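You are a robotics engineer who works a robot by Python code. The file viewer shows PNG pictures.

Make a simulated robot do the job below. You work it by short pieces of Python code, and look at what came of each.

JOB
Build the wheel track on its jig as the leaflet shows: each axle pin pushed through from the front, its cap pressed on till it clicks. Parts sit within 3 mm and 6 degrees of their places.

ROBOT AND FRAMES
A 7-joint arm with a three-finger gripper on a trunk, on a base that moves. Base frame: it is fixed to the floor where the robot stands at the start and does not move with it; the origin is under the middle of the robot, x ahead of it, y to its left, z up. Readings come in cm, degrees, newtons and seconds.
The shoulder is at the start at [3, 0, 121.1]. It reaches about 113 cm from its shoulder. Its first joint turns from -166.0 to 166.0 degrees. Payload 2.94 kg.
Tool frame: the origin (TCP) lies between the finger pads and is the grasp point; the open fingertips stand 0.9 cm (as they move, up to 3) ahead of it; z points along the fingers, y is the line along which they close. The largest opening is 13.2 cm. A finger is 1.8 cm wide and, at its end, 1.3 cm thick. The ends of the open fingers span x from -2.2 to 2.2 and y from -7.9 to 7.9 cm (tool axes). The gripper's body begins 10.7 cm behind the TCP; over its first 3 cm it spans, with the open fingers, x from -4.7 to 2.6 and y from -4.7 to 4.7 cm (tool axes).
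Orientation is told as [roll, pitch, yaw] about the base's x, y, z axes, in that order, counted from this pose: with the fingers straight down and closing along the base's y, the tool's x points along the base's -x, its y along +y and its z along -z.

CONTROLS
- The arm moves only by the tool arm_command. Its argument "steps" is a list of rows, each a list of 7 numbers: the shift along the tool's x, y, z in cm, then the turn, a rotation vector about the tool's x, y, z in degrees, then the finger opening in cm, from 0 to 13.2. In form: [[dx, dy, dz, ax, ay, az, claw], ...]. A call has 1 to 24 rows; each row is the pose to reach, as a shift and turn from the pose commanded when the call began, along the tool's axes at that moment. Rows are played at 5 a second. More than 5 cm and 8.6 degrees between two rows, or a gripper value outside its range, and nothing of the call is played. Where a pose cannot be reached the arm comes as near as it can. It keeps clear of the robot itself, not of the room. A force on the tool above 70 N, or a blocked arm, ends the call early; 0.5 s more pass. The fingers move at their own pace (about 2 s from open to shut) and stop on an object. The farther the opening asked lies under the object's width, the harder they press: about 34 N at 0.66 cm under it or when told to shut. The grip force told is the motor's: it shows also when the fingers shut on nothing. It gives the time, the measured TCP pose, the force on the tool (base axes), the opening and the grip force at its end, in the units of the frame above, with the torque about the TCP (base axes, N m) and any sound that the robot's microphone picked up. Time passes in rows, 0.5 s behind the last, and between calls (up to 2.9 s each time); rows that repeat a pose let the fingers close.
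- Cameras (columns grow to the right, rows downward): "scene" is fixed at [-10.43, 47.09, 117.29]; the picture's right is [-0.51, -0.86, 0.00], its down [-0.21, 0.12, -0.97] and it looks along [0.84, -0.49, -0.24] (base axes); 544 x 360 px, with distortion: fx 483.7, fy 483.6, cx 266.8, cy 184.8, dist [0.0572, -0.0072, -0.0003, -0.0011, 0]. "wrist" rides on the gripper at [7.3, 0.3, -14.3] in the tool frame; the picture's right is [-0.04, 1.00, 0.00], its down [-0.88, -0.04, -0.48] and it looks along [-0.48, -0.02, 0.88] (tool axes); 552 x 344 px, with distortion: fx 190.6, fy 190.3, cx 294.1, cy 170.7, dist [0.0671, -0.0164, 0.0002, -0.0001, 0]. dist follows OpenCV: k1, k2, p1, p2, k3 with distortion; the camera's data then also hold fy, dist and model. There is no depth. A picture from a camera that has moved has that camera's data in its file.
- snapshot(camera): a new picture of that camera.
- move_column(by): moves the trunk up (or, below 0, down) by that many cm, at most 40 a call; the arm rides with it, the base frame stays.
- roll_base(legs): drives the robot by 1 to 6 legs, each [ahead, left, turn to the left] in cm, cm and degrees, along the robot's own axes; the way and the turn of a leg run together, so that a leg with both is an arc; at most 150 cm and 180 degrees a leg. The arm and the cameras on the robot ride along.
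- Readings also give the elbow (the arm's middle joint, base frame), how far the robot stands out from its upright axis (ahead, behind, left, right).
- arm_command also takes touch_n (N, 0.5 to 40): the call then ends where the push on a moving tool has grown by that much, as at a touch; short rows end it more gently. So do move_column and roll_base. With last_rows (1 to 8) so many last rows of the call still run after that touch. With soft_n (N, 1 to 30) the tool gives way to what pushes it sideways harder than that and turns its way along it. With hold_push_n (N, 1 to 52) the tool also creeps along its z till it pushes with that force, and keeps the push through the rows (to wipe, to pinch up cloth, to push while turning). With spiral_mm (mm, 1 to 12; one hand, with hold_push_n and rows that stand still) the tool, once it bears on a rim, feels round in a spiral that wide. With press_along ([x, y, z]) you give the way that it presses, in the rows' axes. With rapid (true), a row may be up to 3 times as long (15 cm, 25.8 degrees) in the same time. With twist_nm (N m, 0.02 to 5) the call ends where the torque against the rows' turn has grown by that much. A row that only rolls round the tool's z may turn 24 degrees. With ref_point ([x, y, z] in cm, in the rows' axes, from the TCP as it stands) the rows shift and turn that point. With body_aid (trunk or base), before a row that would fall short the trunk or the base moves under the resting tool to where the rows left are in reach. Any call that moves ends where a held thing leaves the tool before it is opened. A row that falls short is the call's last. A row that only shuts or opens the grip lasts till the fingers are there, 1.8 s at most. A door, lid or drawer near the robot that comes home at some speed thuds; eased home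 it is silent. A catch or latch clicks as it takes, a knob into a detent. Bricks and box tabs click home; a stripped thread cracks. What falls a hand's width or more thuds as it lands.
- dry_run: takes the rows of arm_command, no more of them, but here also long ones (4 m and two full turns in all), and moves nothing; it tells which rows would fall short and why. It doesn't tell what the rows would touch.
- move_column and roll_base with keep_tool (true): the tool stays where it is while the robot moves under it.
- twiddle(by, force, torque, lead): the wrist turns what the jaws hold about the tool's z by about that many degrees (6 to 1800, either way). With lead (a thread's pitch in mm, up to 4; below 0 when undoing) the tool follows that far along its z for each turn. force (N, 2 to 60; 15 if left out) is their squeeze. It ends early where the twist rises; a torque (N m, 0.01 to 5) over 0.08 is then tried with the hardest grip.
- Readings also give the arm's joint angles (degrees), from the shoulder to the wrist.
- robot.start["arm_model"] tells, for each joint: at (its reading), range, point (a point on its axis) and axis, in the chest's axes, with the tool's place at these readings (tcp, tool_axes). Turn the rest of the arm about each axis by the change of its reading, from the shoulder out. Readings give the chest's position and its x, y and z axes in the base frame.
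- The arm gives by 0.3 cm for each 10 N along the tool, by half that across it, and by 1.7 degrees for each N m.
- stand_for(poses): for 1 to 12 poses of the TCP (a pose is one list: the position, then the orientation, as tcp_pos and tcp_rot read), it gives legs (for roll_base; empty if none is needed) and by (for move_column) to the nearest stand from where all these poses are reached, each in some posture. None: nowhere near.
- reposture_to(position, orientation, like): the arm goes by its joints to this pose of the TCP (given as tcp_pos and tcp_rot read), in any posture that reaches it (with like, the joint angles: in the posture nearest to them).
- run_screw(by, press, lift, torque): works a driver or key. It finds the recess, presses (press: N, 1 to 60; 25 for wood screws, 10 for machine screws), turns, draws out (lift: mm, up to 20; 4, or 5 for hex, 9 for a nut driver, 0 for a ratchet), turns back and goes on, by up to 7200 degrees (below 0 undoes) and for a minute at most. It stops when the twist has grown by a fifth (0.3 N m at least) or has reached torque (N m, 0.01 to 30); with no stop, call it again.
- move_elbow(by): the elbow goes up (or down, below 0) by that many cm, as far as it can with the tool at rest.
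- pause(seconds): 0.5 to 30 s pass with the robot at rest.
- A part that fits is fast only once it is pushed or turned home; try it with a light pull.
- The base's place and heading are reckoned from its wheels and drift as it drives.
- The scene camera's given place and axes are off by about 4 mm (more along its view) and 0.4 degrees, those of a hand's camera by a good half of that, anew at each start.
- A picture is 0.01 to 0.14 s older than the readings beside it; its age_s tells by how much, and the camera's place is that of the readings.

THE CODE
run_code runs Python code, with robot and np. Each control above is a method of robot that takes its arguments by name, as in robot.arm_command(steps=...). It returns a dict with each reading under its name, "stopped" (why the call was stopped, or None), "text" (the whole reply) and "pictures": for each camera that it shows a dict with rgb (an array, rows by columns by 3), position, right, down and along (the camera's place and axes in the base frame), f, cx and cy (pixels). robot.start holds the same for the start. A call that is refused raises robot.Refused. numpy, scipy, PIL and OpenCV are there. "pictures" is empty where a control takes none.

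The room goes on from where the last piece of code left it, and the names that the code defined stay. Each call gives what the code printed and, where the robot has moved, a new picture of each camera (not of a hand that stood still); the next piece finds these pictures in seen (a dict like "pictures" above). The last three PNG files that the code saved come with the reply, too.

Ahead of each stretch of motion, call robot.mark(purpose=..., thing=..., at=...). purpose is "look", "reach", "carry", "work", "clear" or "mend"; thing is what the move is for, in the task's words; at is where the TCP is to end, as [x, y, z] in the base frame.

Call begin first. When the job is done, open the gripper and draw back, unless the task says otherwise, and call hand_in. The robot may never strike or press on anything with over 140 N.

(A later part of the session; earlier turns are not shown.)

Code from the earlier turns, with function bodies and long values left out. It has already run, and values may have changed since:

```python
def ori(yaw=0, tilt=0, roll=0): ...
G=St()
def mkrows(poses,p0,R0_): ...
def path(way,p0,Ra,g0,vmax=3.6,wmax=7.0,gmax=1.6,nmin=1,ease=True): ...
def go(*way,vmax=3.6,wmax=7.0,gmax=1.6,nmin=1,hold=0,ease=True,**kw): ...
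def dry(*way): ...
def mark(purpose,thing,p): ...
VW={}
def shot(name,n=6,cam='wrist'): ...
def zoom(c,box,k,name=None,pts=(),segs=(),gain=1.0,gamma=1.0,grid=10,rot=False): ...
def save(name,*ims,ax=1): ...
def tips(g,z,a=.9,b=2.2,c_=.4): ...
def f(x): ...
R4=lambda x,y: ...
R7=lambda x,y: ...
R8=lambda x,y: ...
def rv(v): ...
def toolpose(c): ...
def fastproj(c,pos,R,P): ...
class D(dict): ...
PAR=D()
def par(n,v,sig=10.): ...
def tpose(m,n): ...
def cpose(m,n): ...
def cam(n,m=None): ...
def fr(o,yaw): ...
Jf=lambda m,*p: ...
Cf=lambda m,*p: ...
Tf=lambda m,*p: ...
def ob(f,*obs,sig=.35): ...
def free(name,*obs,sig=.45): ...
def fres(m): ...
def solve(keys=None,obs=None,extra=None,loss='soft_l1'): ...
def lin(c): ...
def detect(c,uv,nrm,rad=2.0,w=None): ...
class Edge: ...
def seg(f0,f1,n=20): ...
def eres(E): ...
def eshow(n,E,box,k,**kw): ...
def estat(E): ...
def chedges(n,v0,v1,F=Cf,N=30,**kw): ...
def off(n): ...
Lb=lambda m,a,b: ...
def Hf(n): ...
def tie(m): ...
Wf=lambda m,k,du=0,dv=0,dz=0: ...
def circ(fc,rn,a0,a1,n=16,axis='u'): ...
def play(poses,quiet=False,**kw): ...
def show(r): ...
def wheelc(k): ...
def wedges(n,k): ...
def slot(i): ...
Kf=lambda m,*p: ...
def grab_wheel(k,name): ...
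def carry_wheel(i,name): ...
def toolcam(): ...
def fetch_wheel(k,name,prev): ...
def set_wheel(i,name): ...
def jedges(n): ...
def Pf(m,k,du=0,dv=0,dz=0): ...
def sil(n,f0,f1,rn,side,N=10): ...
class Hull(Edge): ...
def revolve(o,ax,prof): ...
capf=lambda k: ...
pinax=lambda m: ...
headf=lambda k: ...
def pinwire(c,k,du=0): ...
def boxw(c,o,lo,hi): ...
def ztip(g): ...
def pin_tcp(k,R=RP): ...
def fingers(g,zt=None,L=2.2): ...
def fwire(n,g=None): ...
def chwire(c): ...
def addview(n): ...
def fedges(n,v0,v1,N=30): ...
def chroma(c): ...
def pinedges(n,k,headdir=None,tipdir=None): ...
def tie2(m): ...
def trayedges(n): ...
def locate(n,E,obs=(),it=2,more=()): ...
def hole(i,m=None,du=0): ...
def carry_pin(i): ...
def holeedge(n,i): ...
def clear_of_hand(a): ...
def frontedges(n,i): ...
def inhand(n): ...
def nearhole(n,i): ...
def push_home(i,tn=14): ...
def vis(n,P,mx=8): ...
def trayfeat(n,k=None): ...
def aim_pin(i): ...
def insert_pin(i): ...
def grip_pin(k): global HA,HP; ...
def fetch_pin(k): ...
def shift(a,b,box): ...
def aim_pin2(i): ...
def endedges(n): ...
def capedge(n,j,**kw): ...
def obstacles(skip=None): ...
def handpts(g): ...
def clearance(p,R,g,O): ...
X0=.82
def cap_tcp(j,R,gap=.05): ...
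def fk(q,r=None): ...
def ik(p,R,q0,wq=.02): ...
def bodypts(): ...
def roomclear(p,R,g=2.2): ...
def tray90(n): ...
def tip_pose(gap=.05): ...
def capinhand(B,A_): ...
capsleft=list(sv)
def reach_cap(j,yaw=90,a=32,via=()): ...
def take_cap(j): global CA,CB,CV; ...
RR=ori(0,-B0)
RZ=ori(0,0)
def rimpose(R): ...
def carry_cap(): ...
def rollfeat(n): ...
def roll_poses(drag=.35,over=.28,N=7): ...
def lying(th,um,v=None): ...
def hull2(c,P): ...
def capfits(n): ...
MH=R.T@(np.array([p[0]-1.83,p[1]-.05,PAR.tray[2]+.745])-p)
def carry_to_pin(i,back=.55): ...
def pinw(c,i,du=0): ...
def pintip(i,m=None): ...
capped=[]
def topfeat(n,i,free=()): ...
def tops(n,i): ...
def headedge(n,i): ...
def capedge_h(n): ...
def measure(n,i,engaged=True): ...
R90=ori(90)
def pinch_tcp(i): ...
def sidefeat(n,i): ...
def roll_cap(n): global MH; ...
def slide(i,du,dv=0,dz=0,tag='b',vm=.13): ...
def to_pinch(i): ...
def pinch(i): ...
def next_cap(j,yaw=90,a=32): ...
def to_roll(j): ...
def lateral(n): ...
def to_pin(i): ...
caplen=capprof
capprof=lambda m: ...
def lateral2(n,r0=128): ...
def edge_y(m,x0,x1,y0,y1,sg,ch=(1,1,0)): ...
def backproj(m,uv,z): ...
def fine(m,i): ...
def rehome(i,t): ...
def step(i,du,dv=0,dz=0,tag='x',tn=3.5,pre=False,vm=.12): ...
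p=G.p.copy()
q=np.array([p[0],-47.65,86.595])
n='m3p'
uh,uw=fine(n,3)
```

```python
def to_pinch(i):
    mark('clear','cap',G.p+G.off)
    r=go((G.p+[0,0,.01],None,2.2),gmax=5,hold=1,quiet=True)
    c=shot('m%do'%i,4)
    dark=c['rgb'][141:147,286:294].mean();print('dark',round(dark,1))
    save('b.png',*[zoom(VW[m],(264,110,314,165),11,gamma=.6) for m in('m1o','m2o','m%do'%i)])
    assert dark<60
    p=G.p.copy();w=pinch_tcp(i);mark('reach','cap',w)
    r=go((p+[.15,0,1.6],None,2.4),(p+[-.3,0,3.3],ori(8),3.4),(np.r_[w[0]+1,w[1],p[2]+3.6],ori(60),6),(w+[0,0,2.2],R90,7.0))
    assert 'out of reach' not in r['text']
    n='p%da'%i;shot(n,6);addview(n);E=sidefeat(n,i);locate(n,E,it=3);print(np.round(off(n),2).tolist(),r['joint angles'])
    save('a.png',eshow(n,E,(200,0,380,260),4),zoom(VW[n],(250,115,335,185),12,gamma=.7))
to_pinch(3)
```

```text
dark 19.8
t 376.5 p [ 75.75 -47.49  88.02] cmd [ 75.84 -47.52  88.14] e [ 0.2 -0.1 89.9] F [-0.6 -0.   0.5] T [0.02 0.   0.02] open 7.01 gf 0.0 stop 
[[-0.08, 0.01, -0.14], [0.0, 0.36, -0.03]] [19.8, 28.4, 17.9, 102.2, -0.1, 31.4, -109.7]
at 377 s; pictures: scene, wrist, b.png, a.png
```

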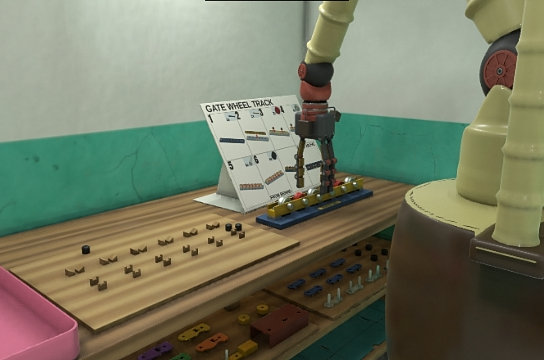

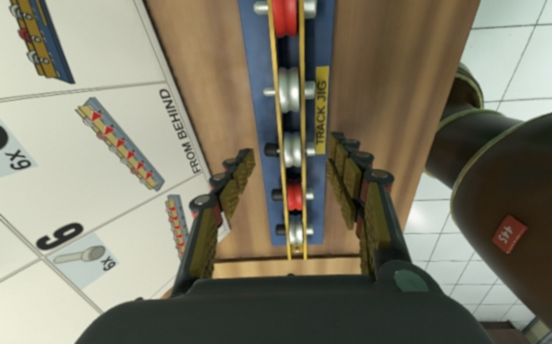

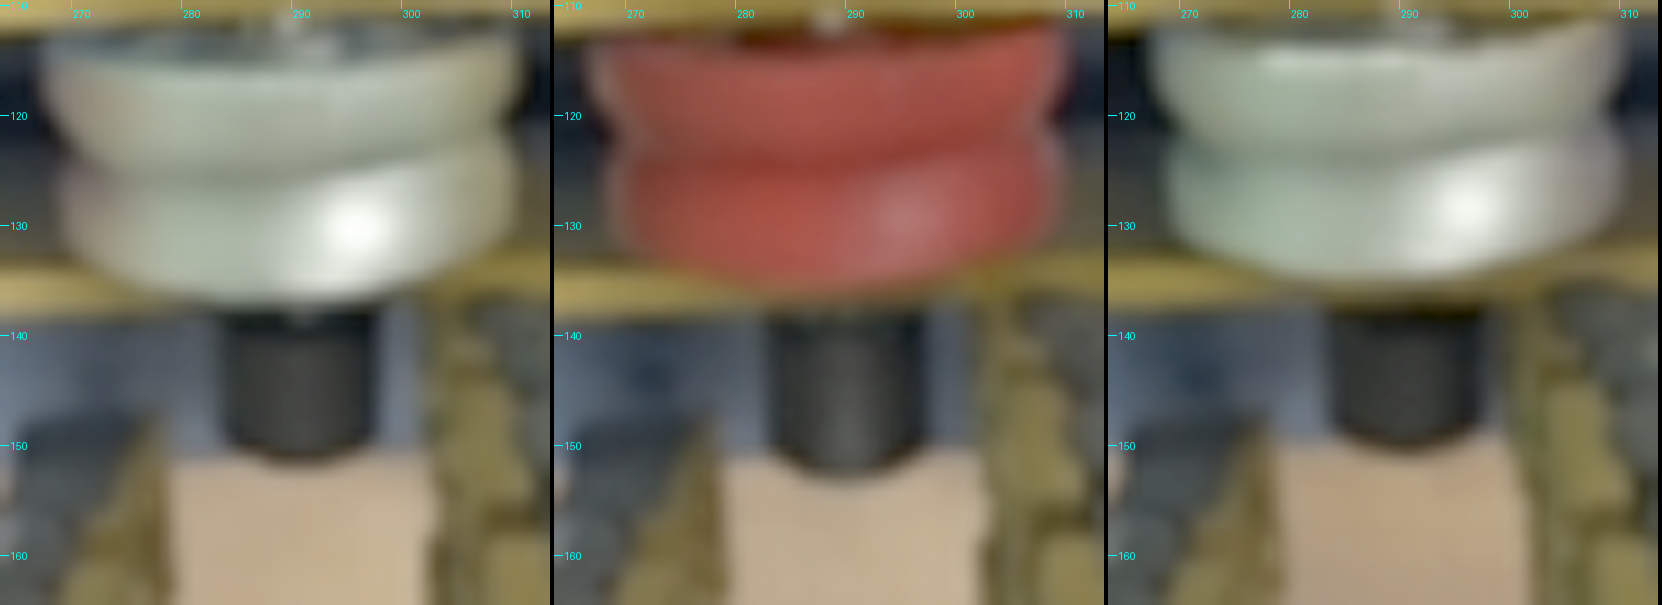

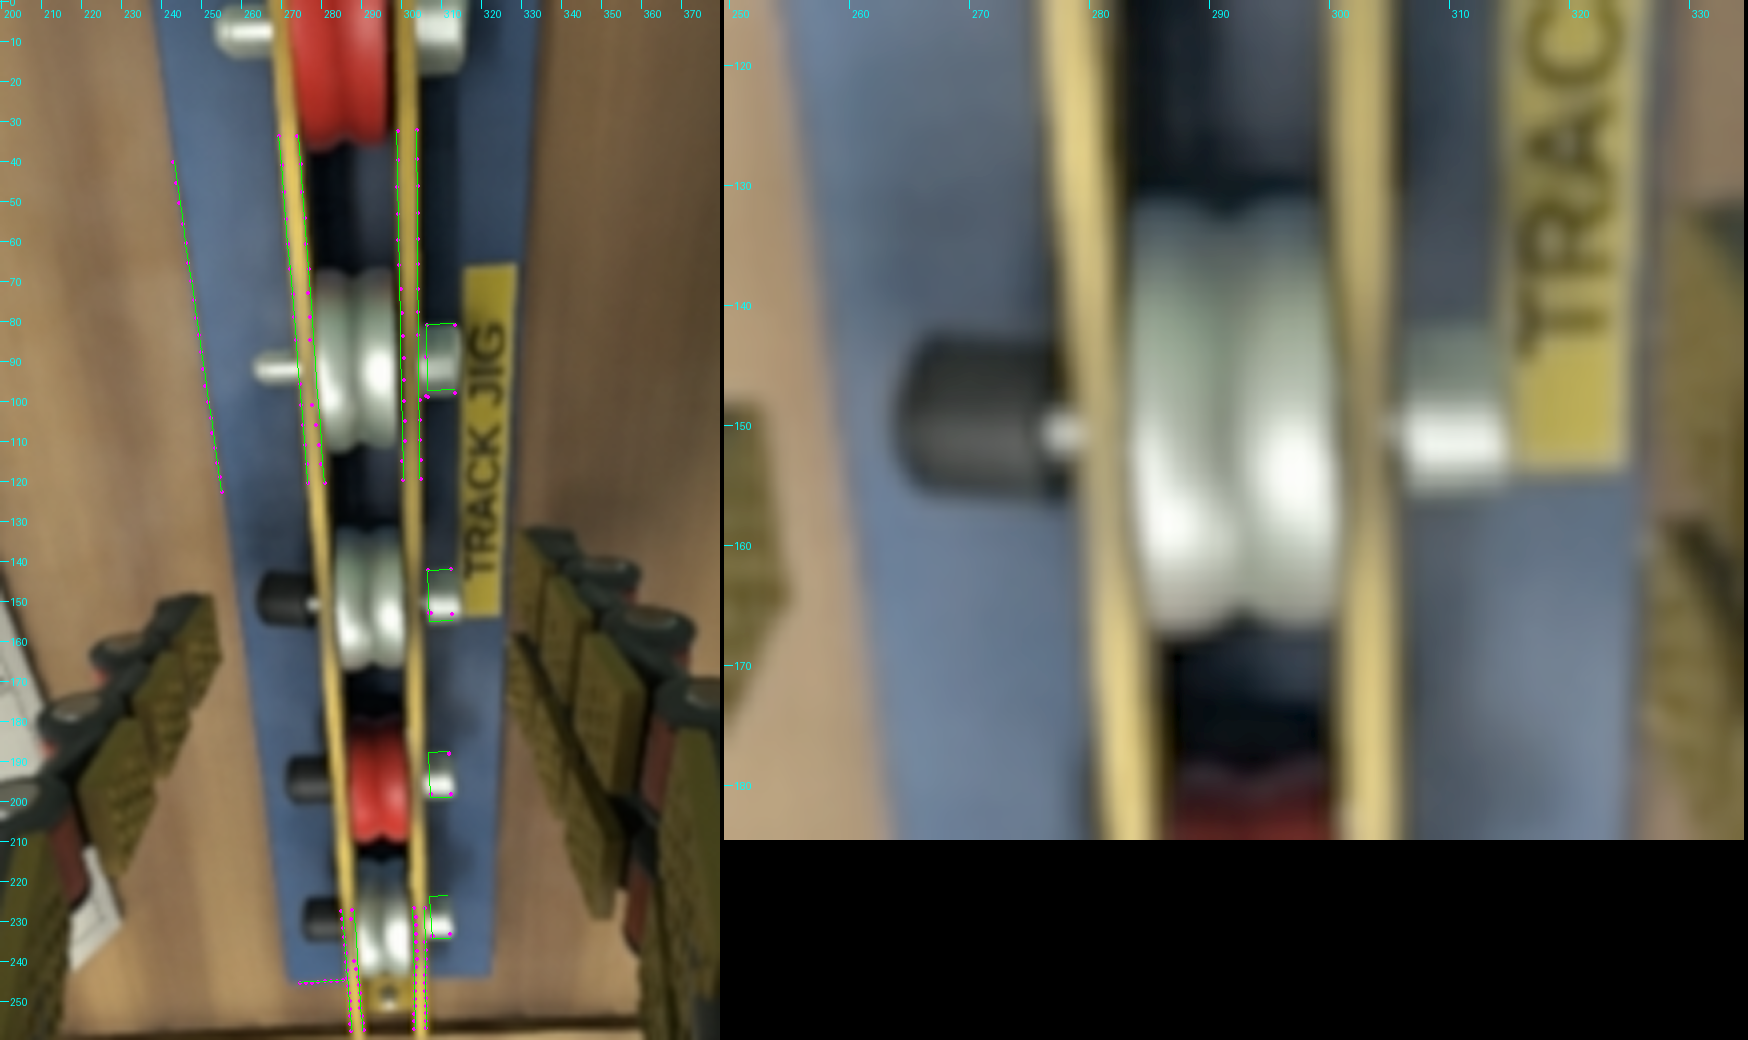

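```python
def pinch(i):
    n='p%da'%i;w=pinch_tcp(i);o=off(n)[0];o[2]=np.clip(o[2],-.25,.1);G.off=o
    r=go((w-G.off,R90,6.4),vmax=1.0,touch_n=4)
    assert not r['stopped'] and 'out of reach' not in r['text']
    mark('work','cap',w)
    r=play([(G.p,G.R,g) for g in(5.4,3.8)])
    n2='p%dc'%i;shot(n2,6)
    save('b.png',zoom(VW['p1c'],(250,125,335,185),10,gamma=.7),zoom(VW[n2],(250,125,335,185),10,gamma=.7))
    if 'snap' in r['text'] or 'click' in r['text']: capped.append(i)
    return r
r=pinch(3);print(capped)
```

```text
t 377.9 p [ 75.79 -47.41  85.96] cmd [ 75.92 -47.53  86.08] e [ 0.1 -0.2 90.1] F [ 0.3 -0.2 -0.7] T [-0.03  0.02 -0.02] open 6.41 gf 0.2 stop 
t 383.7 p [ 75.81 -47.41  85.97] cmd [ 75.92 -47.53  86.08] e [ 0.   0.1 89.9] F [ 0.4 -0.   1. ] T [-0.   -0.01  0.  ] open 4.85 gf 31.5 stop 
   | mean force: [0.07, -0.05, 0.9]
   | heard: snap
[1, 2, 3]
at 384 s; pictures: scene, wrist, b.png
```

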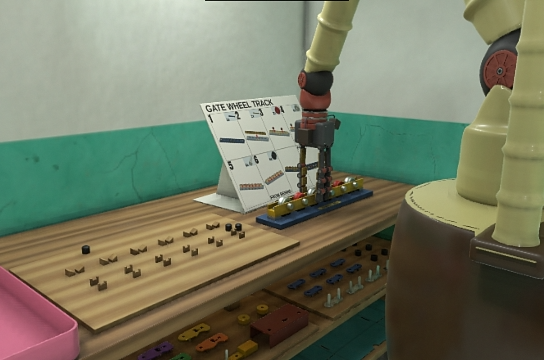

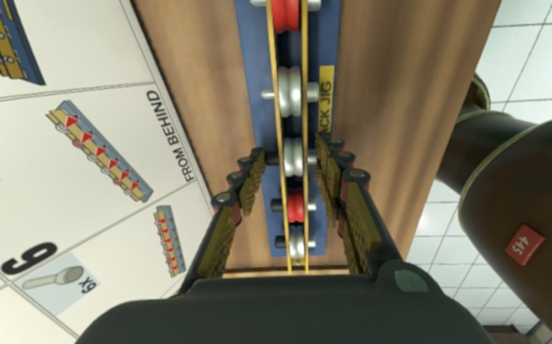

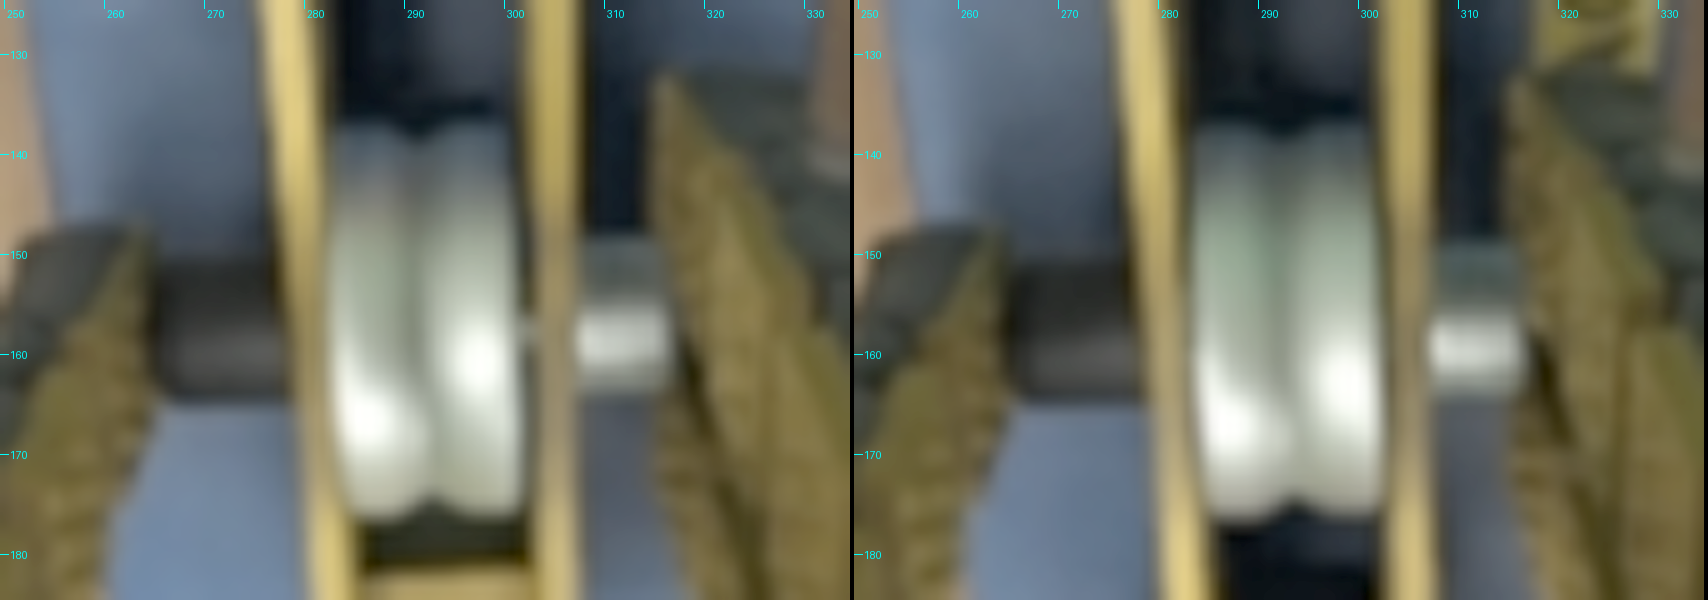

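```python
print(X0,capsleft,obstacles()[:3].round(2).tolist())
def clear2(j,R,g=2.0,left=None):
    p=cap_tcp(j,R);sv=list(capsleft);capsleft[:]=[];O=obstacles();capsleft[:]=sv;out=[]
    for dz in(0,.6,1.2):
        d=clearance(p+[0,0,dz],R,g,O);P=p+[0,0,dz]+handpts(g)@R.T;dc=9
        for k in(left if left is not None else capsleft):
            if k!=j:
                rr=np.maximum(np.linalg.norm(P[:,:2]-PAR['cp%d'%k],axis=1)-.745,0);dc=min(dc,np.hypot(rr,np.maximum(P[:,2]-PAR.tray[2]-1.3,0)).min())
        out.append((d,dc))
    return np.array(out).min(0).round(2)
for j in(2,3):
    for a in(32,36,40):
        print(j,a,[(y,clear2(j,ori(y,a)).tolist()) for y in(40,50,60,70,80,90,100,110,120)])
print('3 alone',[(y,clear2(3,ori(y,32),left=[]).tolist()) for y in(60,70,80,90,100,110)])
print('2 alone',[(y,clear2(2,ori(y,32),left=[]).tolist()) for y in(60,70,80,90,100,110)])
```

```text
0.82 [2, 3, 5] [[[72.71, 11.78, 80.61], [73.11, 13.28, 81.96]], [[75.21, 11.78, 80.61], [75.61, 13.28, 81.96]], [[81.45, 11.13, 80.61], [82.75, 14.13, 81.91]]]
2 32 [(40, [0.03, 0.45]), (50, [0.16, 0.48]), (60, [0.08, 0.29]), (70, [0.23, 0.2]), (80, [0.41, 0.08]), (90, [0.57, 0.03]), (100, [0.67, 0.0]), (110, [0.82, 0.0]), (120, [1.05, 0.0])]
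2 36 [(40, [0.04, 0.59]), (50, [0.16, 0.62]), (60, [0.23, 0.45]), (70, [0.34, 0.31]), (80, [0.56, 0.23]), (90, [0.75, 0.07]), (100, [0.88, 0.01]), (110, [1.03, 0.0]), (120, [1.24, 0.0])]
2 40 [(40, [0.08, 0.72]), (50, [0.17, 0.75]), (60, [0.38, 0.58]), (70, [0.48, 0.44]), (80, [0.72, 0.35]), (90, [0.93, 0.18]), (100, [1.06, 0.03]), (110, [1.22, 0.0]), (120, [1.43, 0.0])]
3 32 [(40, [0.0, 0.59]), (50, [0.05, 0.24]), (60, [0.25, 0.0]), (70, [0.38, 0.0]), (80, [0.43, 0.0]), (90, [0.39, 0.0]), (100, [0.24, 0.0]), (110, [0.25, 0.0]), (120, [0.43, 0.0])]
3 36 [(40, [0.0, 0.58]), (50, [0.07, 0.22]), (60, [0.26, 0.0]), (70, [0.38, 0.0]), (80, [0.43, 0.0]), (90, [0.39, 0.0]), (100, [0.33, 0.0]), (110, [0.39, 0.0]), (120, [0.62, 0.0])]
3 40 [(40, [0.0, 0.58]), (50, [0.09, 0.22]), (60, [0.26, 0.0]), (70, [0.38, 0.0]), (80, [0.43, 0.0]), (90, [0.39, 0.0]), (100, [0.44, 0.0]), (110, [0.51, 0.0]), (120, [0.77, 0.0])]
3 alone [(60, [0.25, 9.0]), (70, [0.38, 9.0]), (80, [0.43, 9.0]), (90, [0.39, 9.0]), (100, [0.24, 9.0]), (110, [0.25, 9.0])]
2 alone [(60, [0.08, 9.0]), (70, [0.23, 9.0]), (80, [0.41, 9.0]), (90, [0.57, 9.0]), (100, [0.67, 9.0]), (110, [0.82, 9.0])]
at 384 s; pictures: none, as the robot has not moved
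```

```python
X0=.87
R=ori(68,34);w=cap_tcp(2,R);print(w,clear2(2,R),roomclear(w+[0,0,1.2],R))
p=G.p.copy()
dry((p+[0,0,3.8],None,None),(w+[0,-4,4.3],ori(72,27),None),(w+[0,0,1.75],R,None),(w,R,None))
```

```text
[ 76.6156535  -23.12014365  84.53996957] [0.19 0.25] 0.0
every row is in reach
at 387 s; pictures: scene, wrist
```

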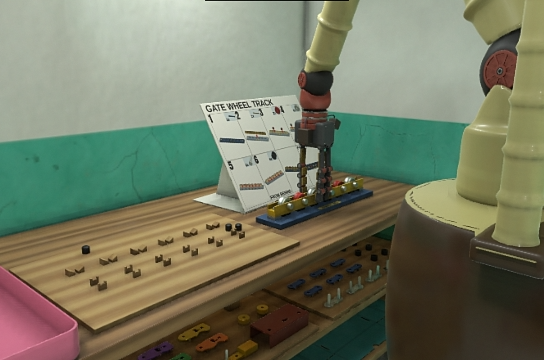

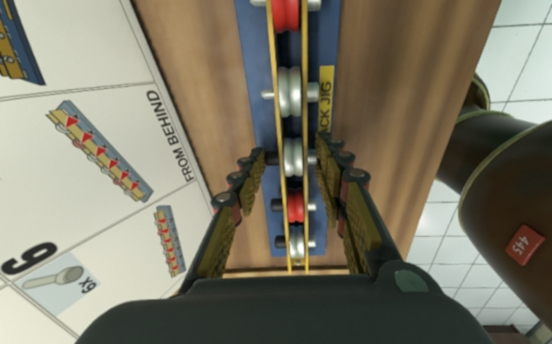

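```python
print(clear2(2,ori(71,35)))
def next_cap(j,yaw=90,a=32):
    p=G.p.copy();mark('clear','cap',p+[0,0,3.4])
    r=go((G.p+[0,0,.05],None,6.2),gmax=5,hold=1,quiet=True)
    shot('p%dd'%capped[-1],4)
    G.off=np.array([.05,-.12,-.15]);R=ori(yaw,a);w=cap_tcp(j,R)
    v1=p+[.1,1.5,3.8];v2=np.array([w[0]*.85+p[0]*.15,w[1]-max(2.5,(w[1]-p[1])*.12),89.3])
    reach_cap(j,yaw,a,via=[(p+[0,0,2.2],None,6.2),(v1,ori(90,3),5.6),(v2,ori(90+(yaw-90)*.85,a*.85),2.4)])
    show(G.r)
    save('b.png',zoom(VW['p%dd'%capped[-1]],(250,125,335,185),10,gamma=.7),zoom(VW[G.n],(255,105,345,175),9,gamma=.8))
next_cap(2,71,35)
```

```text
[0.32 0.24]
[('k2_117', 45, 0.01), ('k2_117', 8, -0.04), ('k2_117', 30, -0.02), ('k2_117', 19, -0.05)]
off [[-0.03, -0.12, -0.2], [-0.25, 0.15, 0.04]] [10.5, 23.1, 32.8, 103.3, 69.6, 37.2, -144.7]
t 390.9 p [ 76.59 -23.01  86.46] cmd [ 76.59 -23.07  86.44] e [  0.1 -34.7  70.9] F [-0.5 -0.  -0.1] T [ 0.   -0.02 -0.01] open 2.05 gf 0.1 stop
at 391 s; pictures: scene, wrist, a.png, b.png
```

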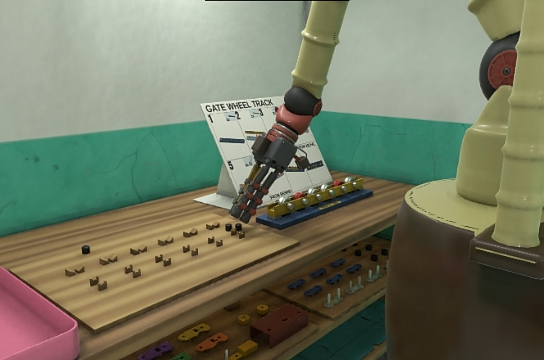

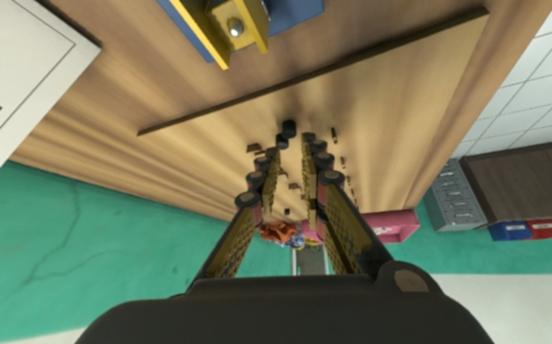

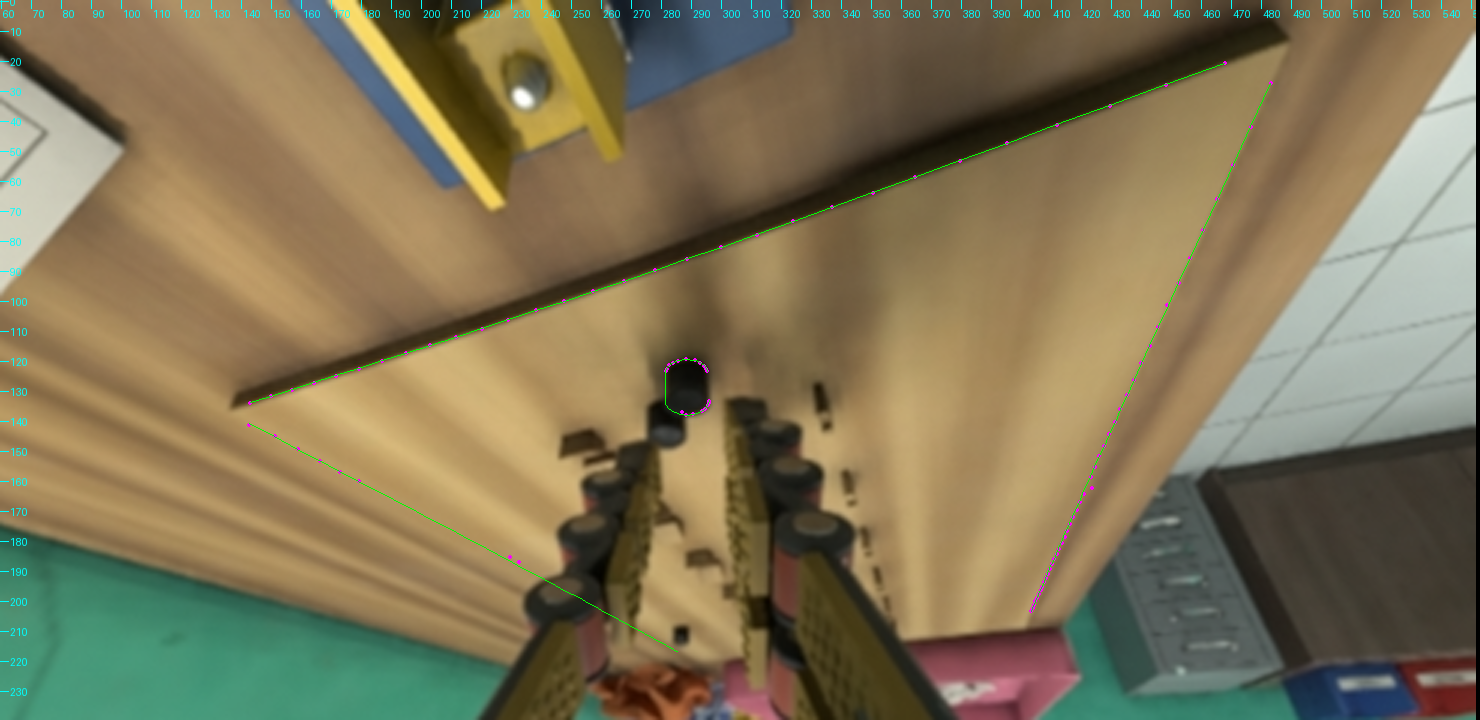

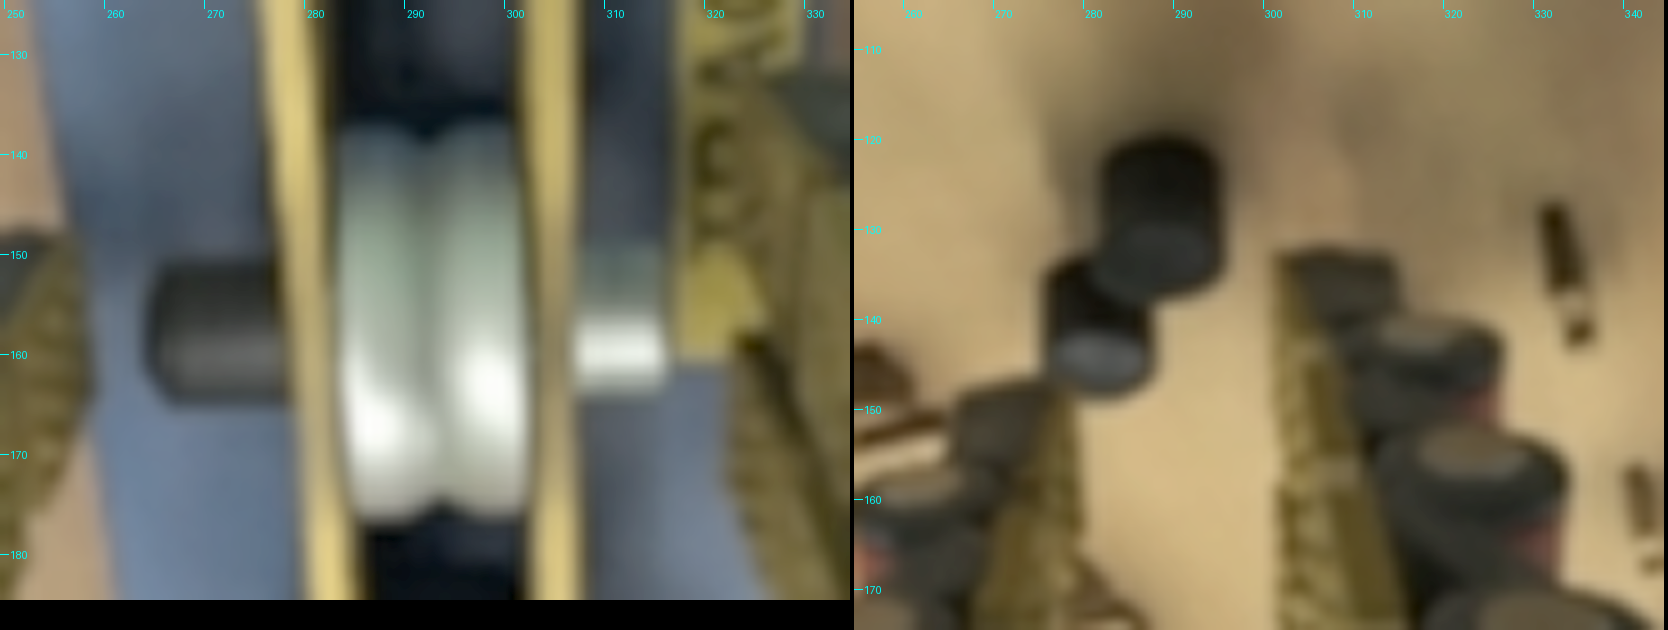

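```python
r=take_cap(2)
```

```text
t 392.4 p [ 76.63 -22.97  84.53] cmd [ 76.68 -23.04  84.62] e [  0.2 -34.7  70.9] F [-0.1  0.7 -0.5] T [0.04 0.03 0.  ] open 2.05 gf 0.1 stop 
base [ 1.39 -0.09  3.66] pivot [ 0.77 -0.09  2.77] [-0.05 -0.06 -0.21]
t 393.8 p [ 76.66 -22.99  84.53] cmd [ 76.68 -23.04  84.62] e [  0.2 -34.9  71.1] F [-0.3  0.7  0.4] T [-0.01 -0.01  0.  ] open 1.5 gf 18.8 stop 
   | mean force: [-0.16, -0.08, 0.01]
at 394 s; pictures: scene, wrist, b.png
```

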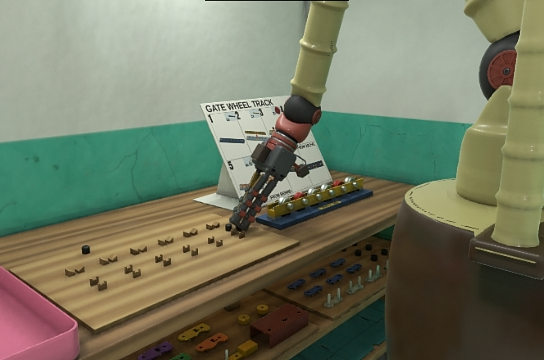

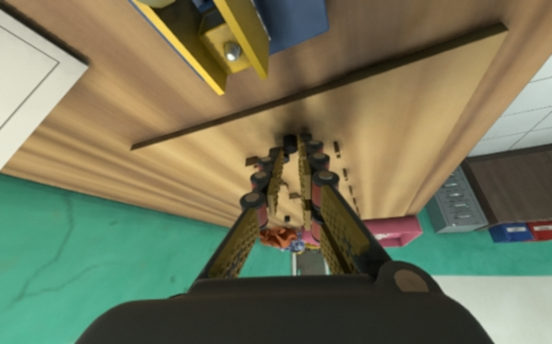

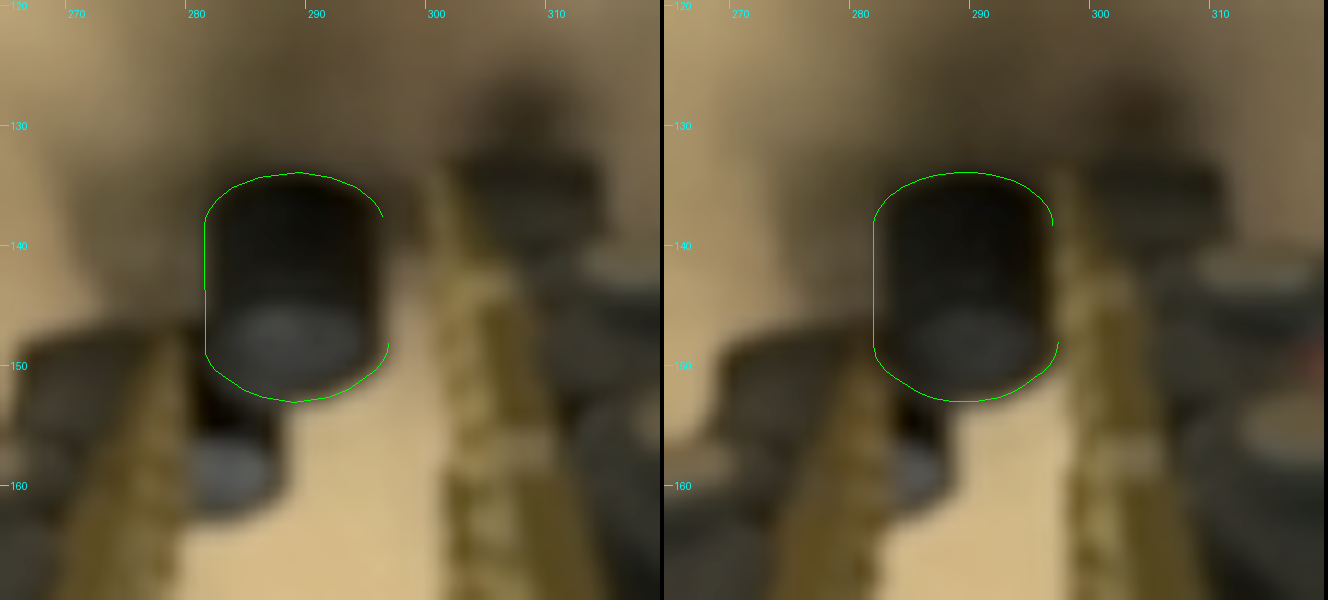

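```python
t=rimpose(RR);p=G.p.copy()
ps=path(((p+[0,0,2.0],None,None),(p*.45+t*.55+[0,0,2.4],ori(45,5),None),(t+[0,0,.95],RR,None)),G.p,G.R,G.g,3.6,7.3,1.6,1,True)
tx=robot.dry_run(steps=mkrows(ps,G.p,G.R))['text'];print(tx)
if 'every row is in reach' in tx: n=to_roll(2)
```

```text
every row is in reach
t 397.9 p [ 87.63 -22.24  85.2 ] cmd [ 87.61 -22.25  85.3 ] e [ 0.2 15.  -0. ] F [0.6 0.3 0. ] T [-0.01  0.   -0.02] open 1.5 gf 18.0 stop 
[[0.02, -0.08, -0.12], [0.17, 0.05, 0.06]] [-5.2, 54.1, 0.9, 81.4, 1.8, 58.2, 3.9]
at 398 s; pictures: scene, wrist, a.png
```

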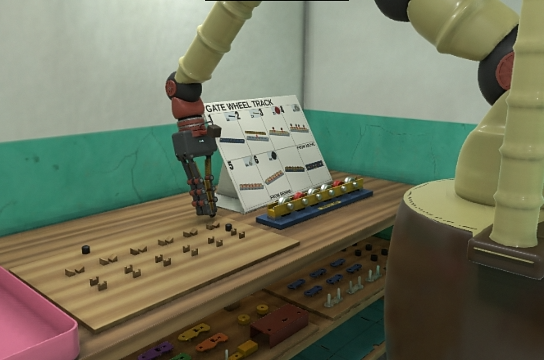

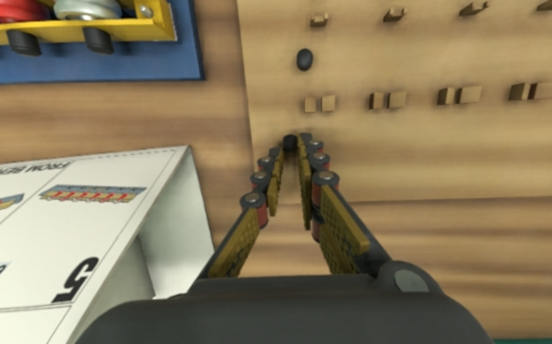

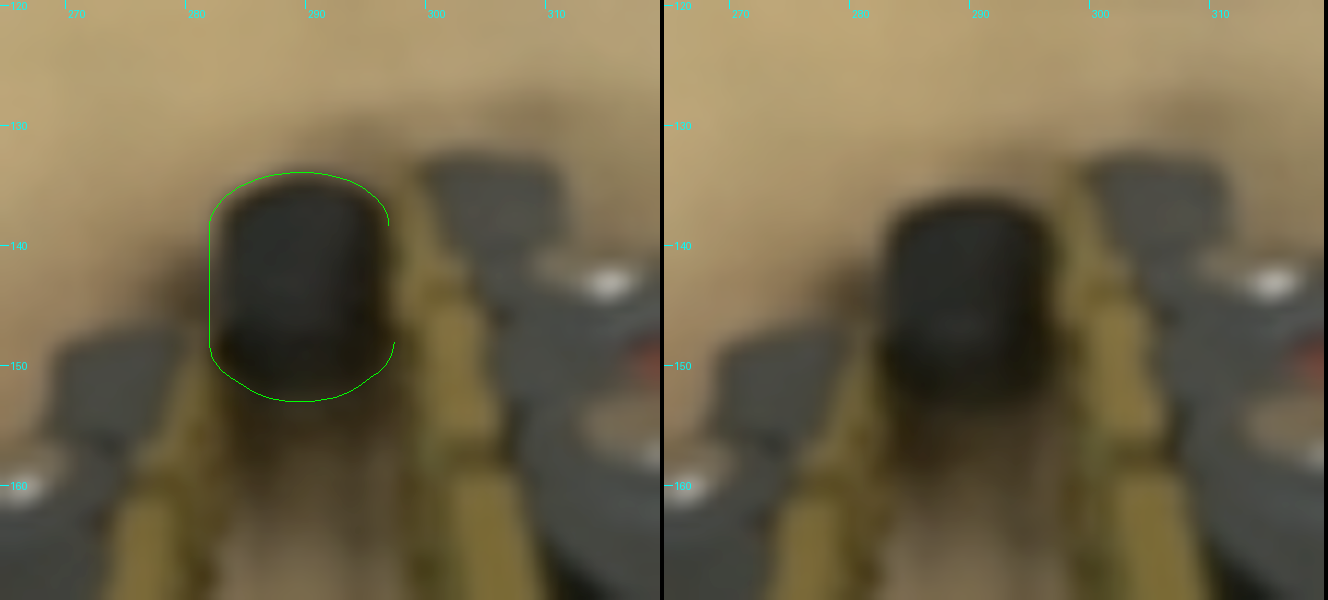

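```python
r=roll_cap(n)
for m in('r1c','r4f','rr6f',n+'f'): print(m,np.round(caplen(m),2),VW[m]['cmd'][0].round(2),tpose(PAR,m)[0].round(2))
save('a.png',*[zoom(VW[m],(270,125,310,165),11,gamma=.6) for m in('r1c','r4f','rr6f',n+'f')])
```

```text
t 399.8 p [ 87.62 -22.03  84.3 ] cmd [ 87.6  -22.19  84.4 ] e [ 0.1 15.  -0. ] F [-0.4 -0.1 -0.5] T [-0.04  0.02  0.02] open 1.5 gf 18.4 stop stopped in row 7: the force on the tool changed by as much a
touch dz [ 0.   -0.02 -0.07]
t 401.5 p [ 87.7  -22.03  84.05] cmd [ 87.84 -22.19  83.87] e [ 0.2  0.  -0. ] F [-2.3  1.8  3.9] T [ 0.05  0.11 -0.01] open 1.5 gf 18.0 stop 
th0 49.7 MH [ 1.82 -0.06  2.61] off [[-0.17, 0.07, 0.09], [0.22, 0.11, -0.0]]
r1c [134.85 152.28  17.43] [ 87.69 -22.24  83.94] [ 87.62 -22.21  84.04]
r4f [136.38 154.    17.62] [ 87.72 -22.27  83.91] [ 87.64 -22.15  83.95]
rr6f [134.2  151.61  17.41] [ 87.76 -22.22  84.09] [ 87.64 -22.25  84.16]
rr2f [134.96 152.68  17.72] [ 87.84 -22.19  83.87] [ 87.67 -22.12  83.96]
at 402 s; pictures: scene, wrist, b.png, a.png
```

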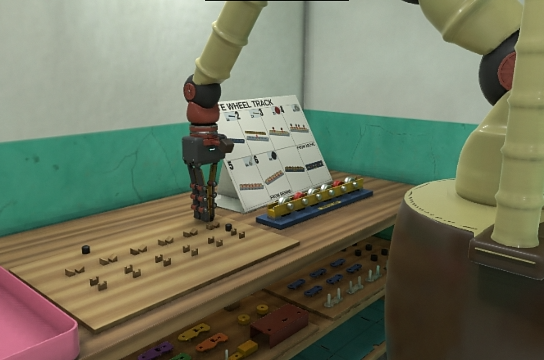

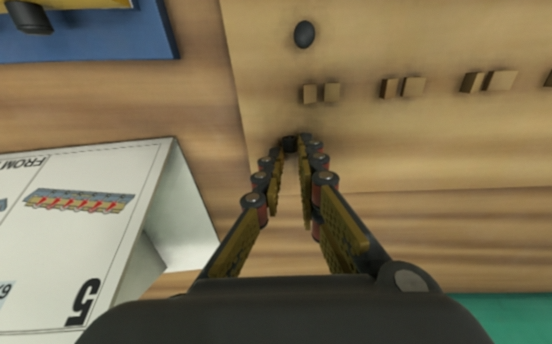

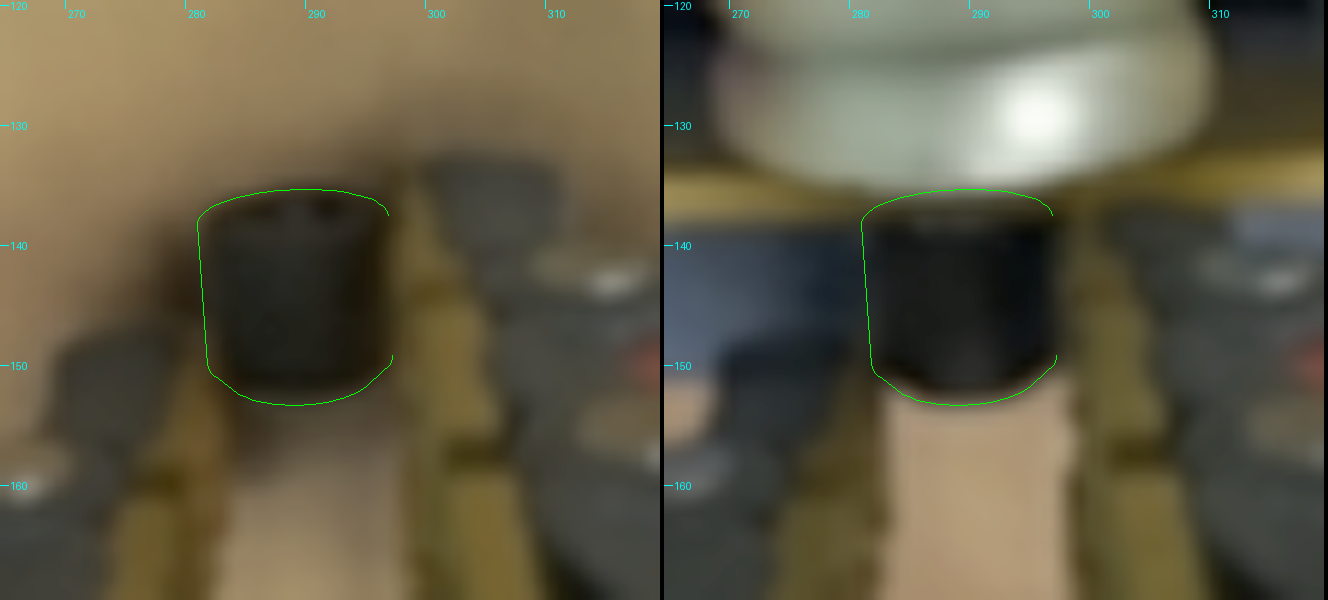

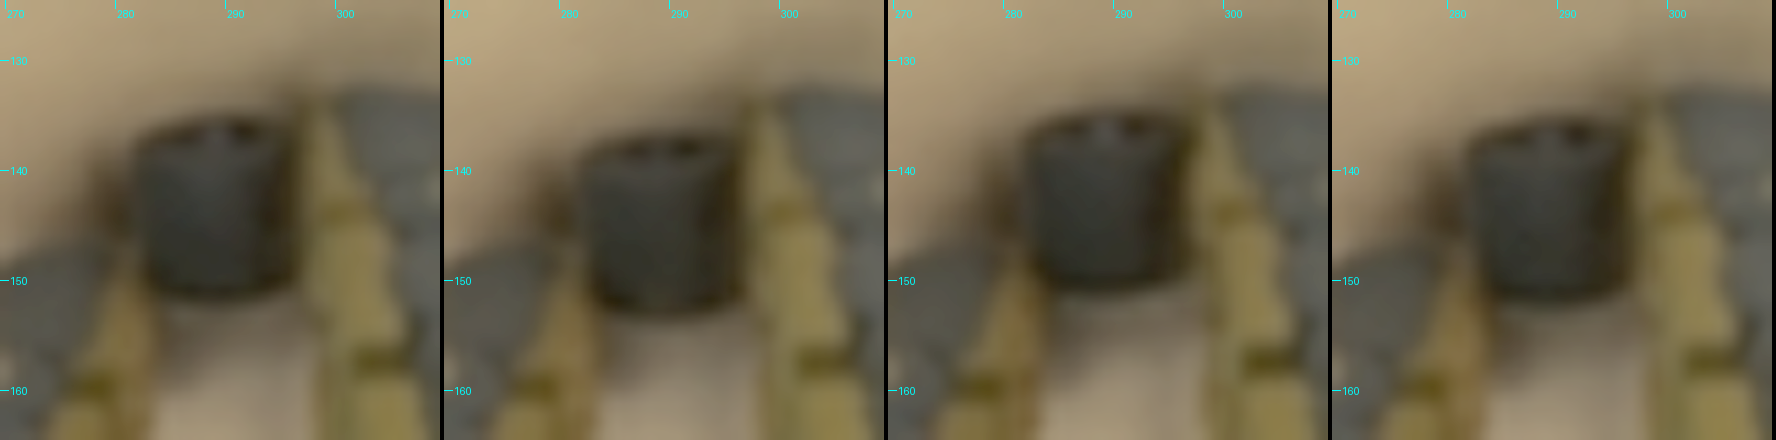

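```python
def to_pin(i,gap=.2):
    tip=pintip(i);true=np.array([tip[0]+MH[0]+gap,tip[1]-.082,tip[2]+MH[2]+.03]);t=true-np.array([-.05,.04,-.045])
    mark('carry','cap',true);p=G.p.copy();G.off=np.array([-.05,.04,-.045])
    way=[(p+[-.4,0,2.2],None,None),([82.6,-27,86.8],None,None),([81.7,t[1]+2.5,t[2]+.15],None,None),(t+[1.3,0,0],RZ,None)]
    ps=path(way,G.p,G.R,G.g,3.2,7,1.6,1,True)+[(t+[x,0,0],RZ,G.g) for x in(.9,.55,.25,.08,0)]
    tx=robot.dry_run(steps=mkrows(ps,G.p,G.R))['text'];assert 'every row is in reach' in tx,tx
    r=play(ps);assert 'out of reach' not in r['text'] and not r['stopped']
    n='m%da'%i;shot(n,10);addview(n);d,E=measure(n,i,engaged=True);uh,uw=fine(n,i)
    print('pin px',round(lateral2(n),2),'true',tpose(PAR,n)[0].round(3),'wanted',true.round(3),'pin out %.3f'%(uh-uw+3.42),r['joint angles'])
    save('a.png',eshow(n,E,(0,40,552,220),3))
    save('b.png',zoom(VW[n],(264,78,314,158),9,gamma=.55),*[zoom(VW[m],(274,120,306,158),18,gamma=.55) for m in(n,'m3l')])
MH[0]=1.86;MH[1]=-.04
to_pin(4)
```

```text
t 406.1 p [ 79.88 -53.12  86.5 ] cmd [ 79.93 -53.25  86.4 ] e [ 0.   0.2 -0. ] F [-0.1 -0.3  0.1] T [-0.03 -0.01  0.02] open 1.5 gf 17.9 stop 
m4a off [[-0.12, 0.11, 0.03], [0.07, 0.21, -0.04]] pin shift [-0.057  0.008] cap shift [-0.005  0.024] mouth-tip [ 0.184 -0.031  0.109]
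pin px 288.54 true [ 79.816 -53.138  86.427] wanted [ 79.884 -53.21   86.355] pin out -0.052 [23.5, 39.3, 9.2, 96.7, 0.1, 34.6, -23.6]
at 406 s; pictures: scene, wrist, a.png, b.png
```

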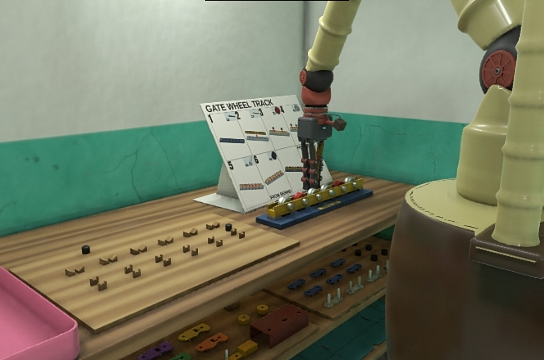

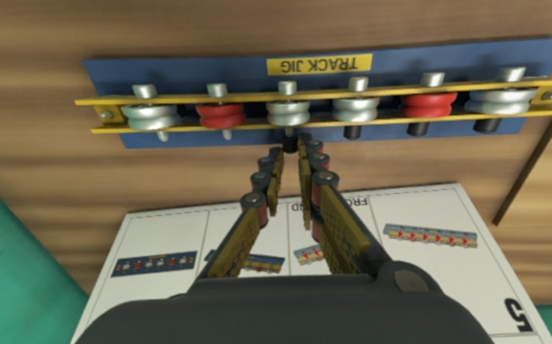

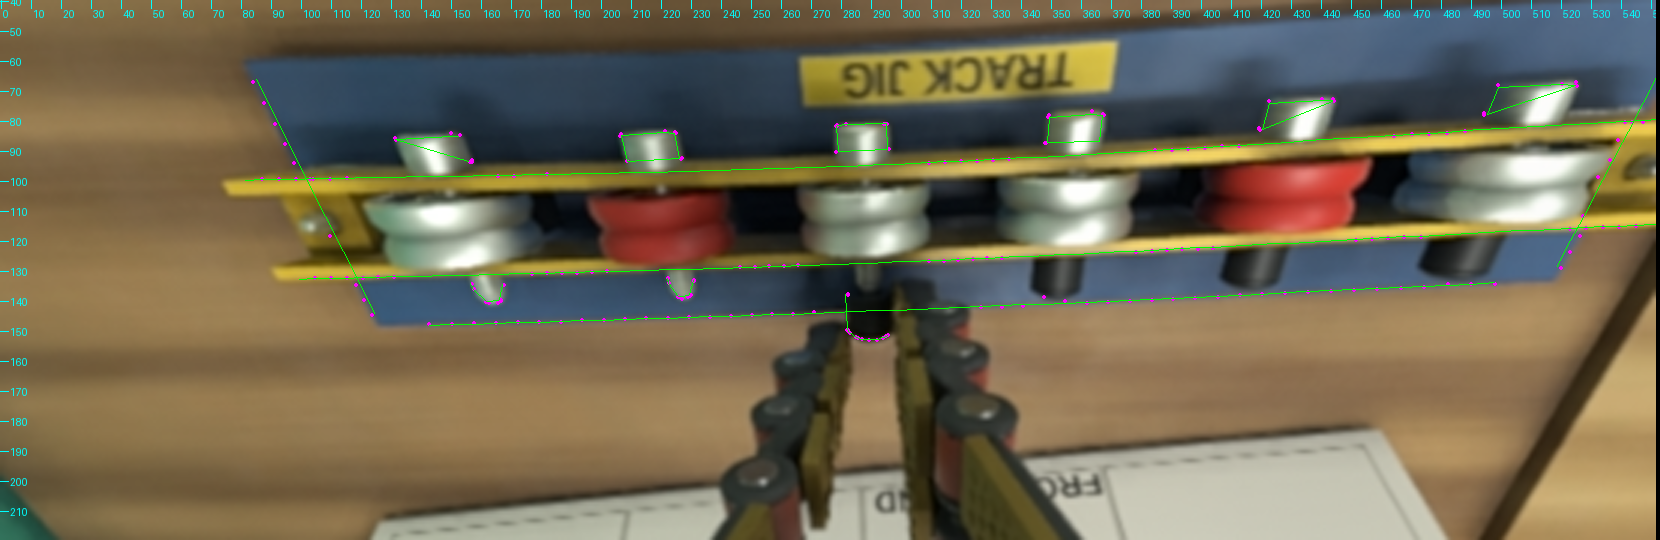

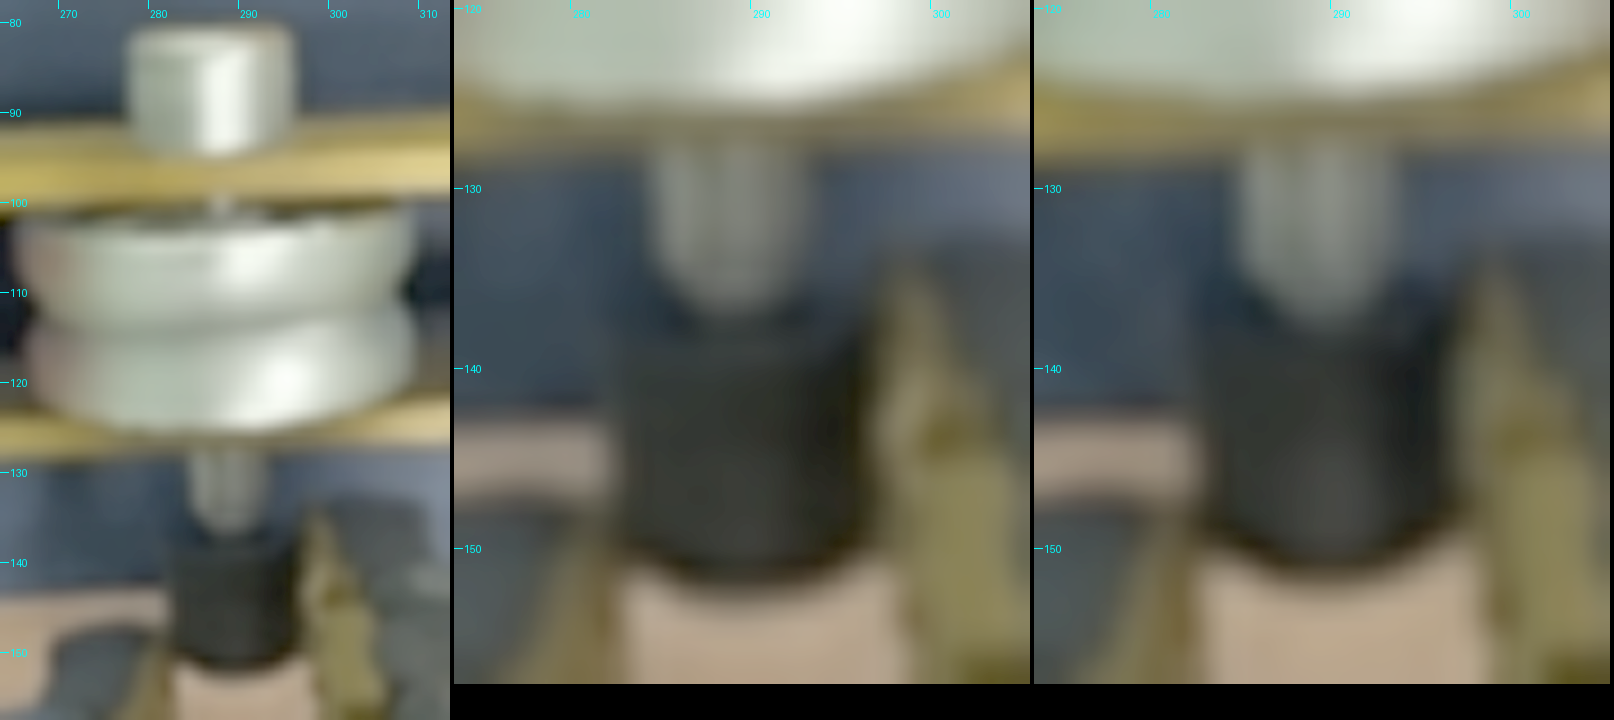

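```python
def stroke(i,tag,*ds):
    p=G.p.copy();mark('work','cap',p+ds[-1]+G.off)
    r=play([(p+d,G.R,G.g) for d in ds])
    n='m%d%s'%(i,tag);shot(n,10);addview(n);d,E=measure(n,i);uh,uw=fine(n,i);print('true',tpose(PAR,n)[0].round(3),'pin out %.3f'%(uh-uw+3.42))
    save('b.png',zoom(VW[n],(264,78,314,158),9,gamma=.55),zoom(VW[n],(274,120,306,158),18,gamma=.55))
    return n
n=stroke(4,'b',np.array([-.06,-.08,-.03]),np.array([-.25,-.08,-.03]),np.array([-.45,-.08,-.03]))
```

```text
t 407.0 p [ 79.42 -53.21  86.4 ] cmd [ 79.48 -53.33  86.37] e [ 0.   0.2 -0. ] F [ 0.2  1.5 -0.6] T [ 0.01 -0.02 -0.01] open 1.5 gf 17.6 stop 
m4b off [[-0.09, 0.05, 0.01], [0.04, 0.2, -0.02]] pin shift [-0.218  0.016] cap shift [-0.003  0.056] mouth-tip [-0.079 -0.151  0.057]
true [ 79.393 -53.281  86.375] pin out -0.212
at 407 s; pictures: scene, wrist, b.png
```

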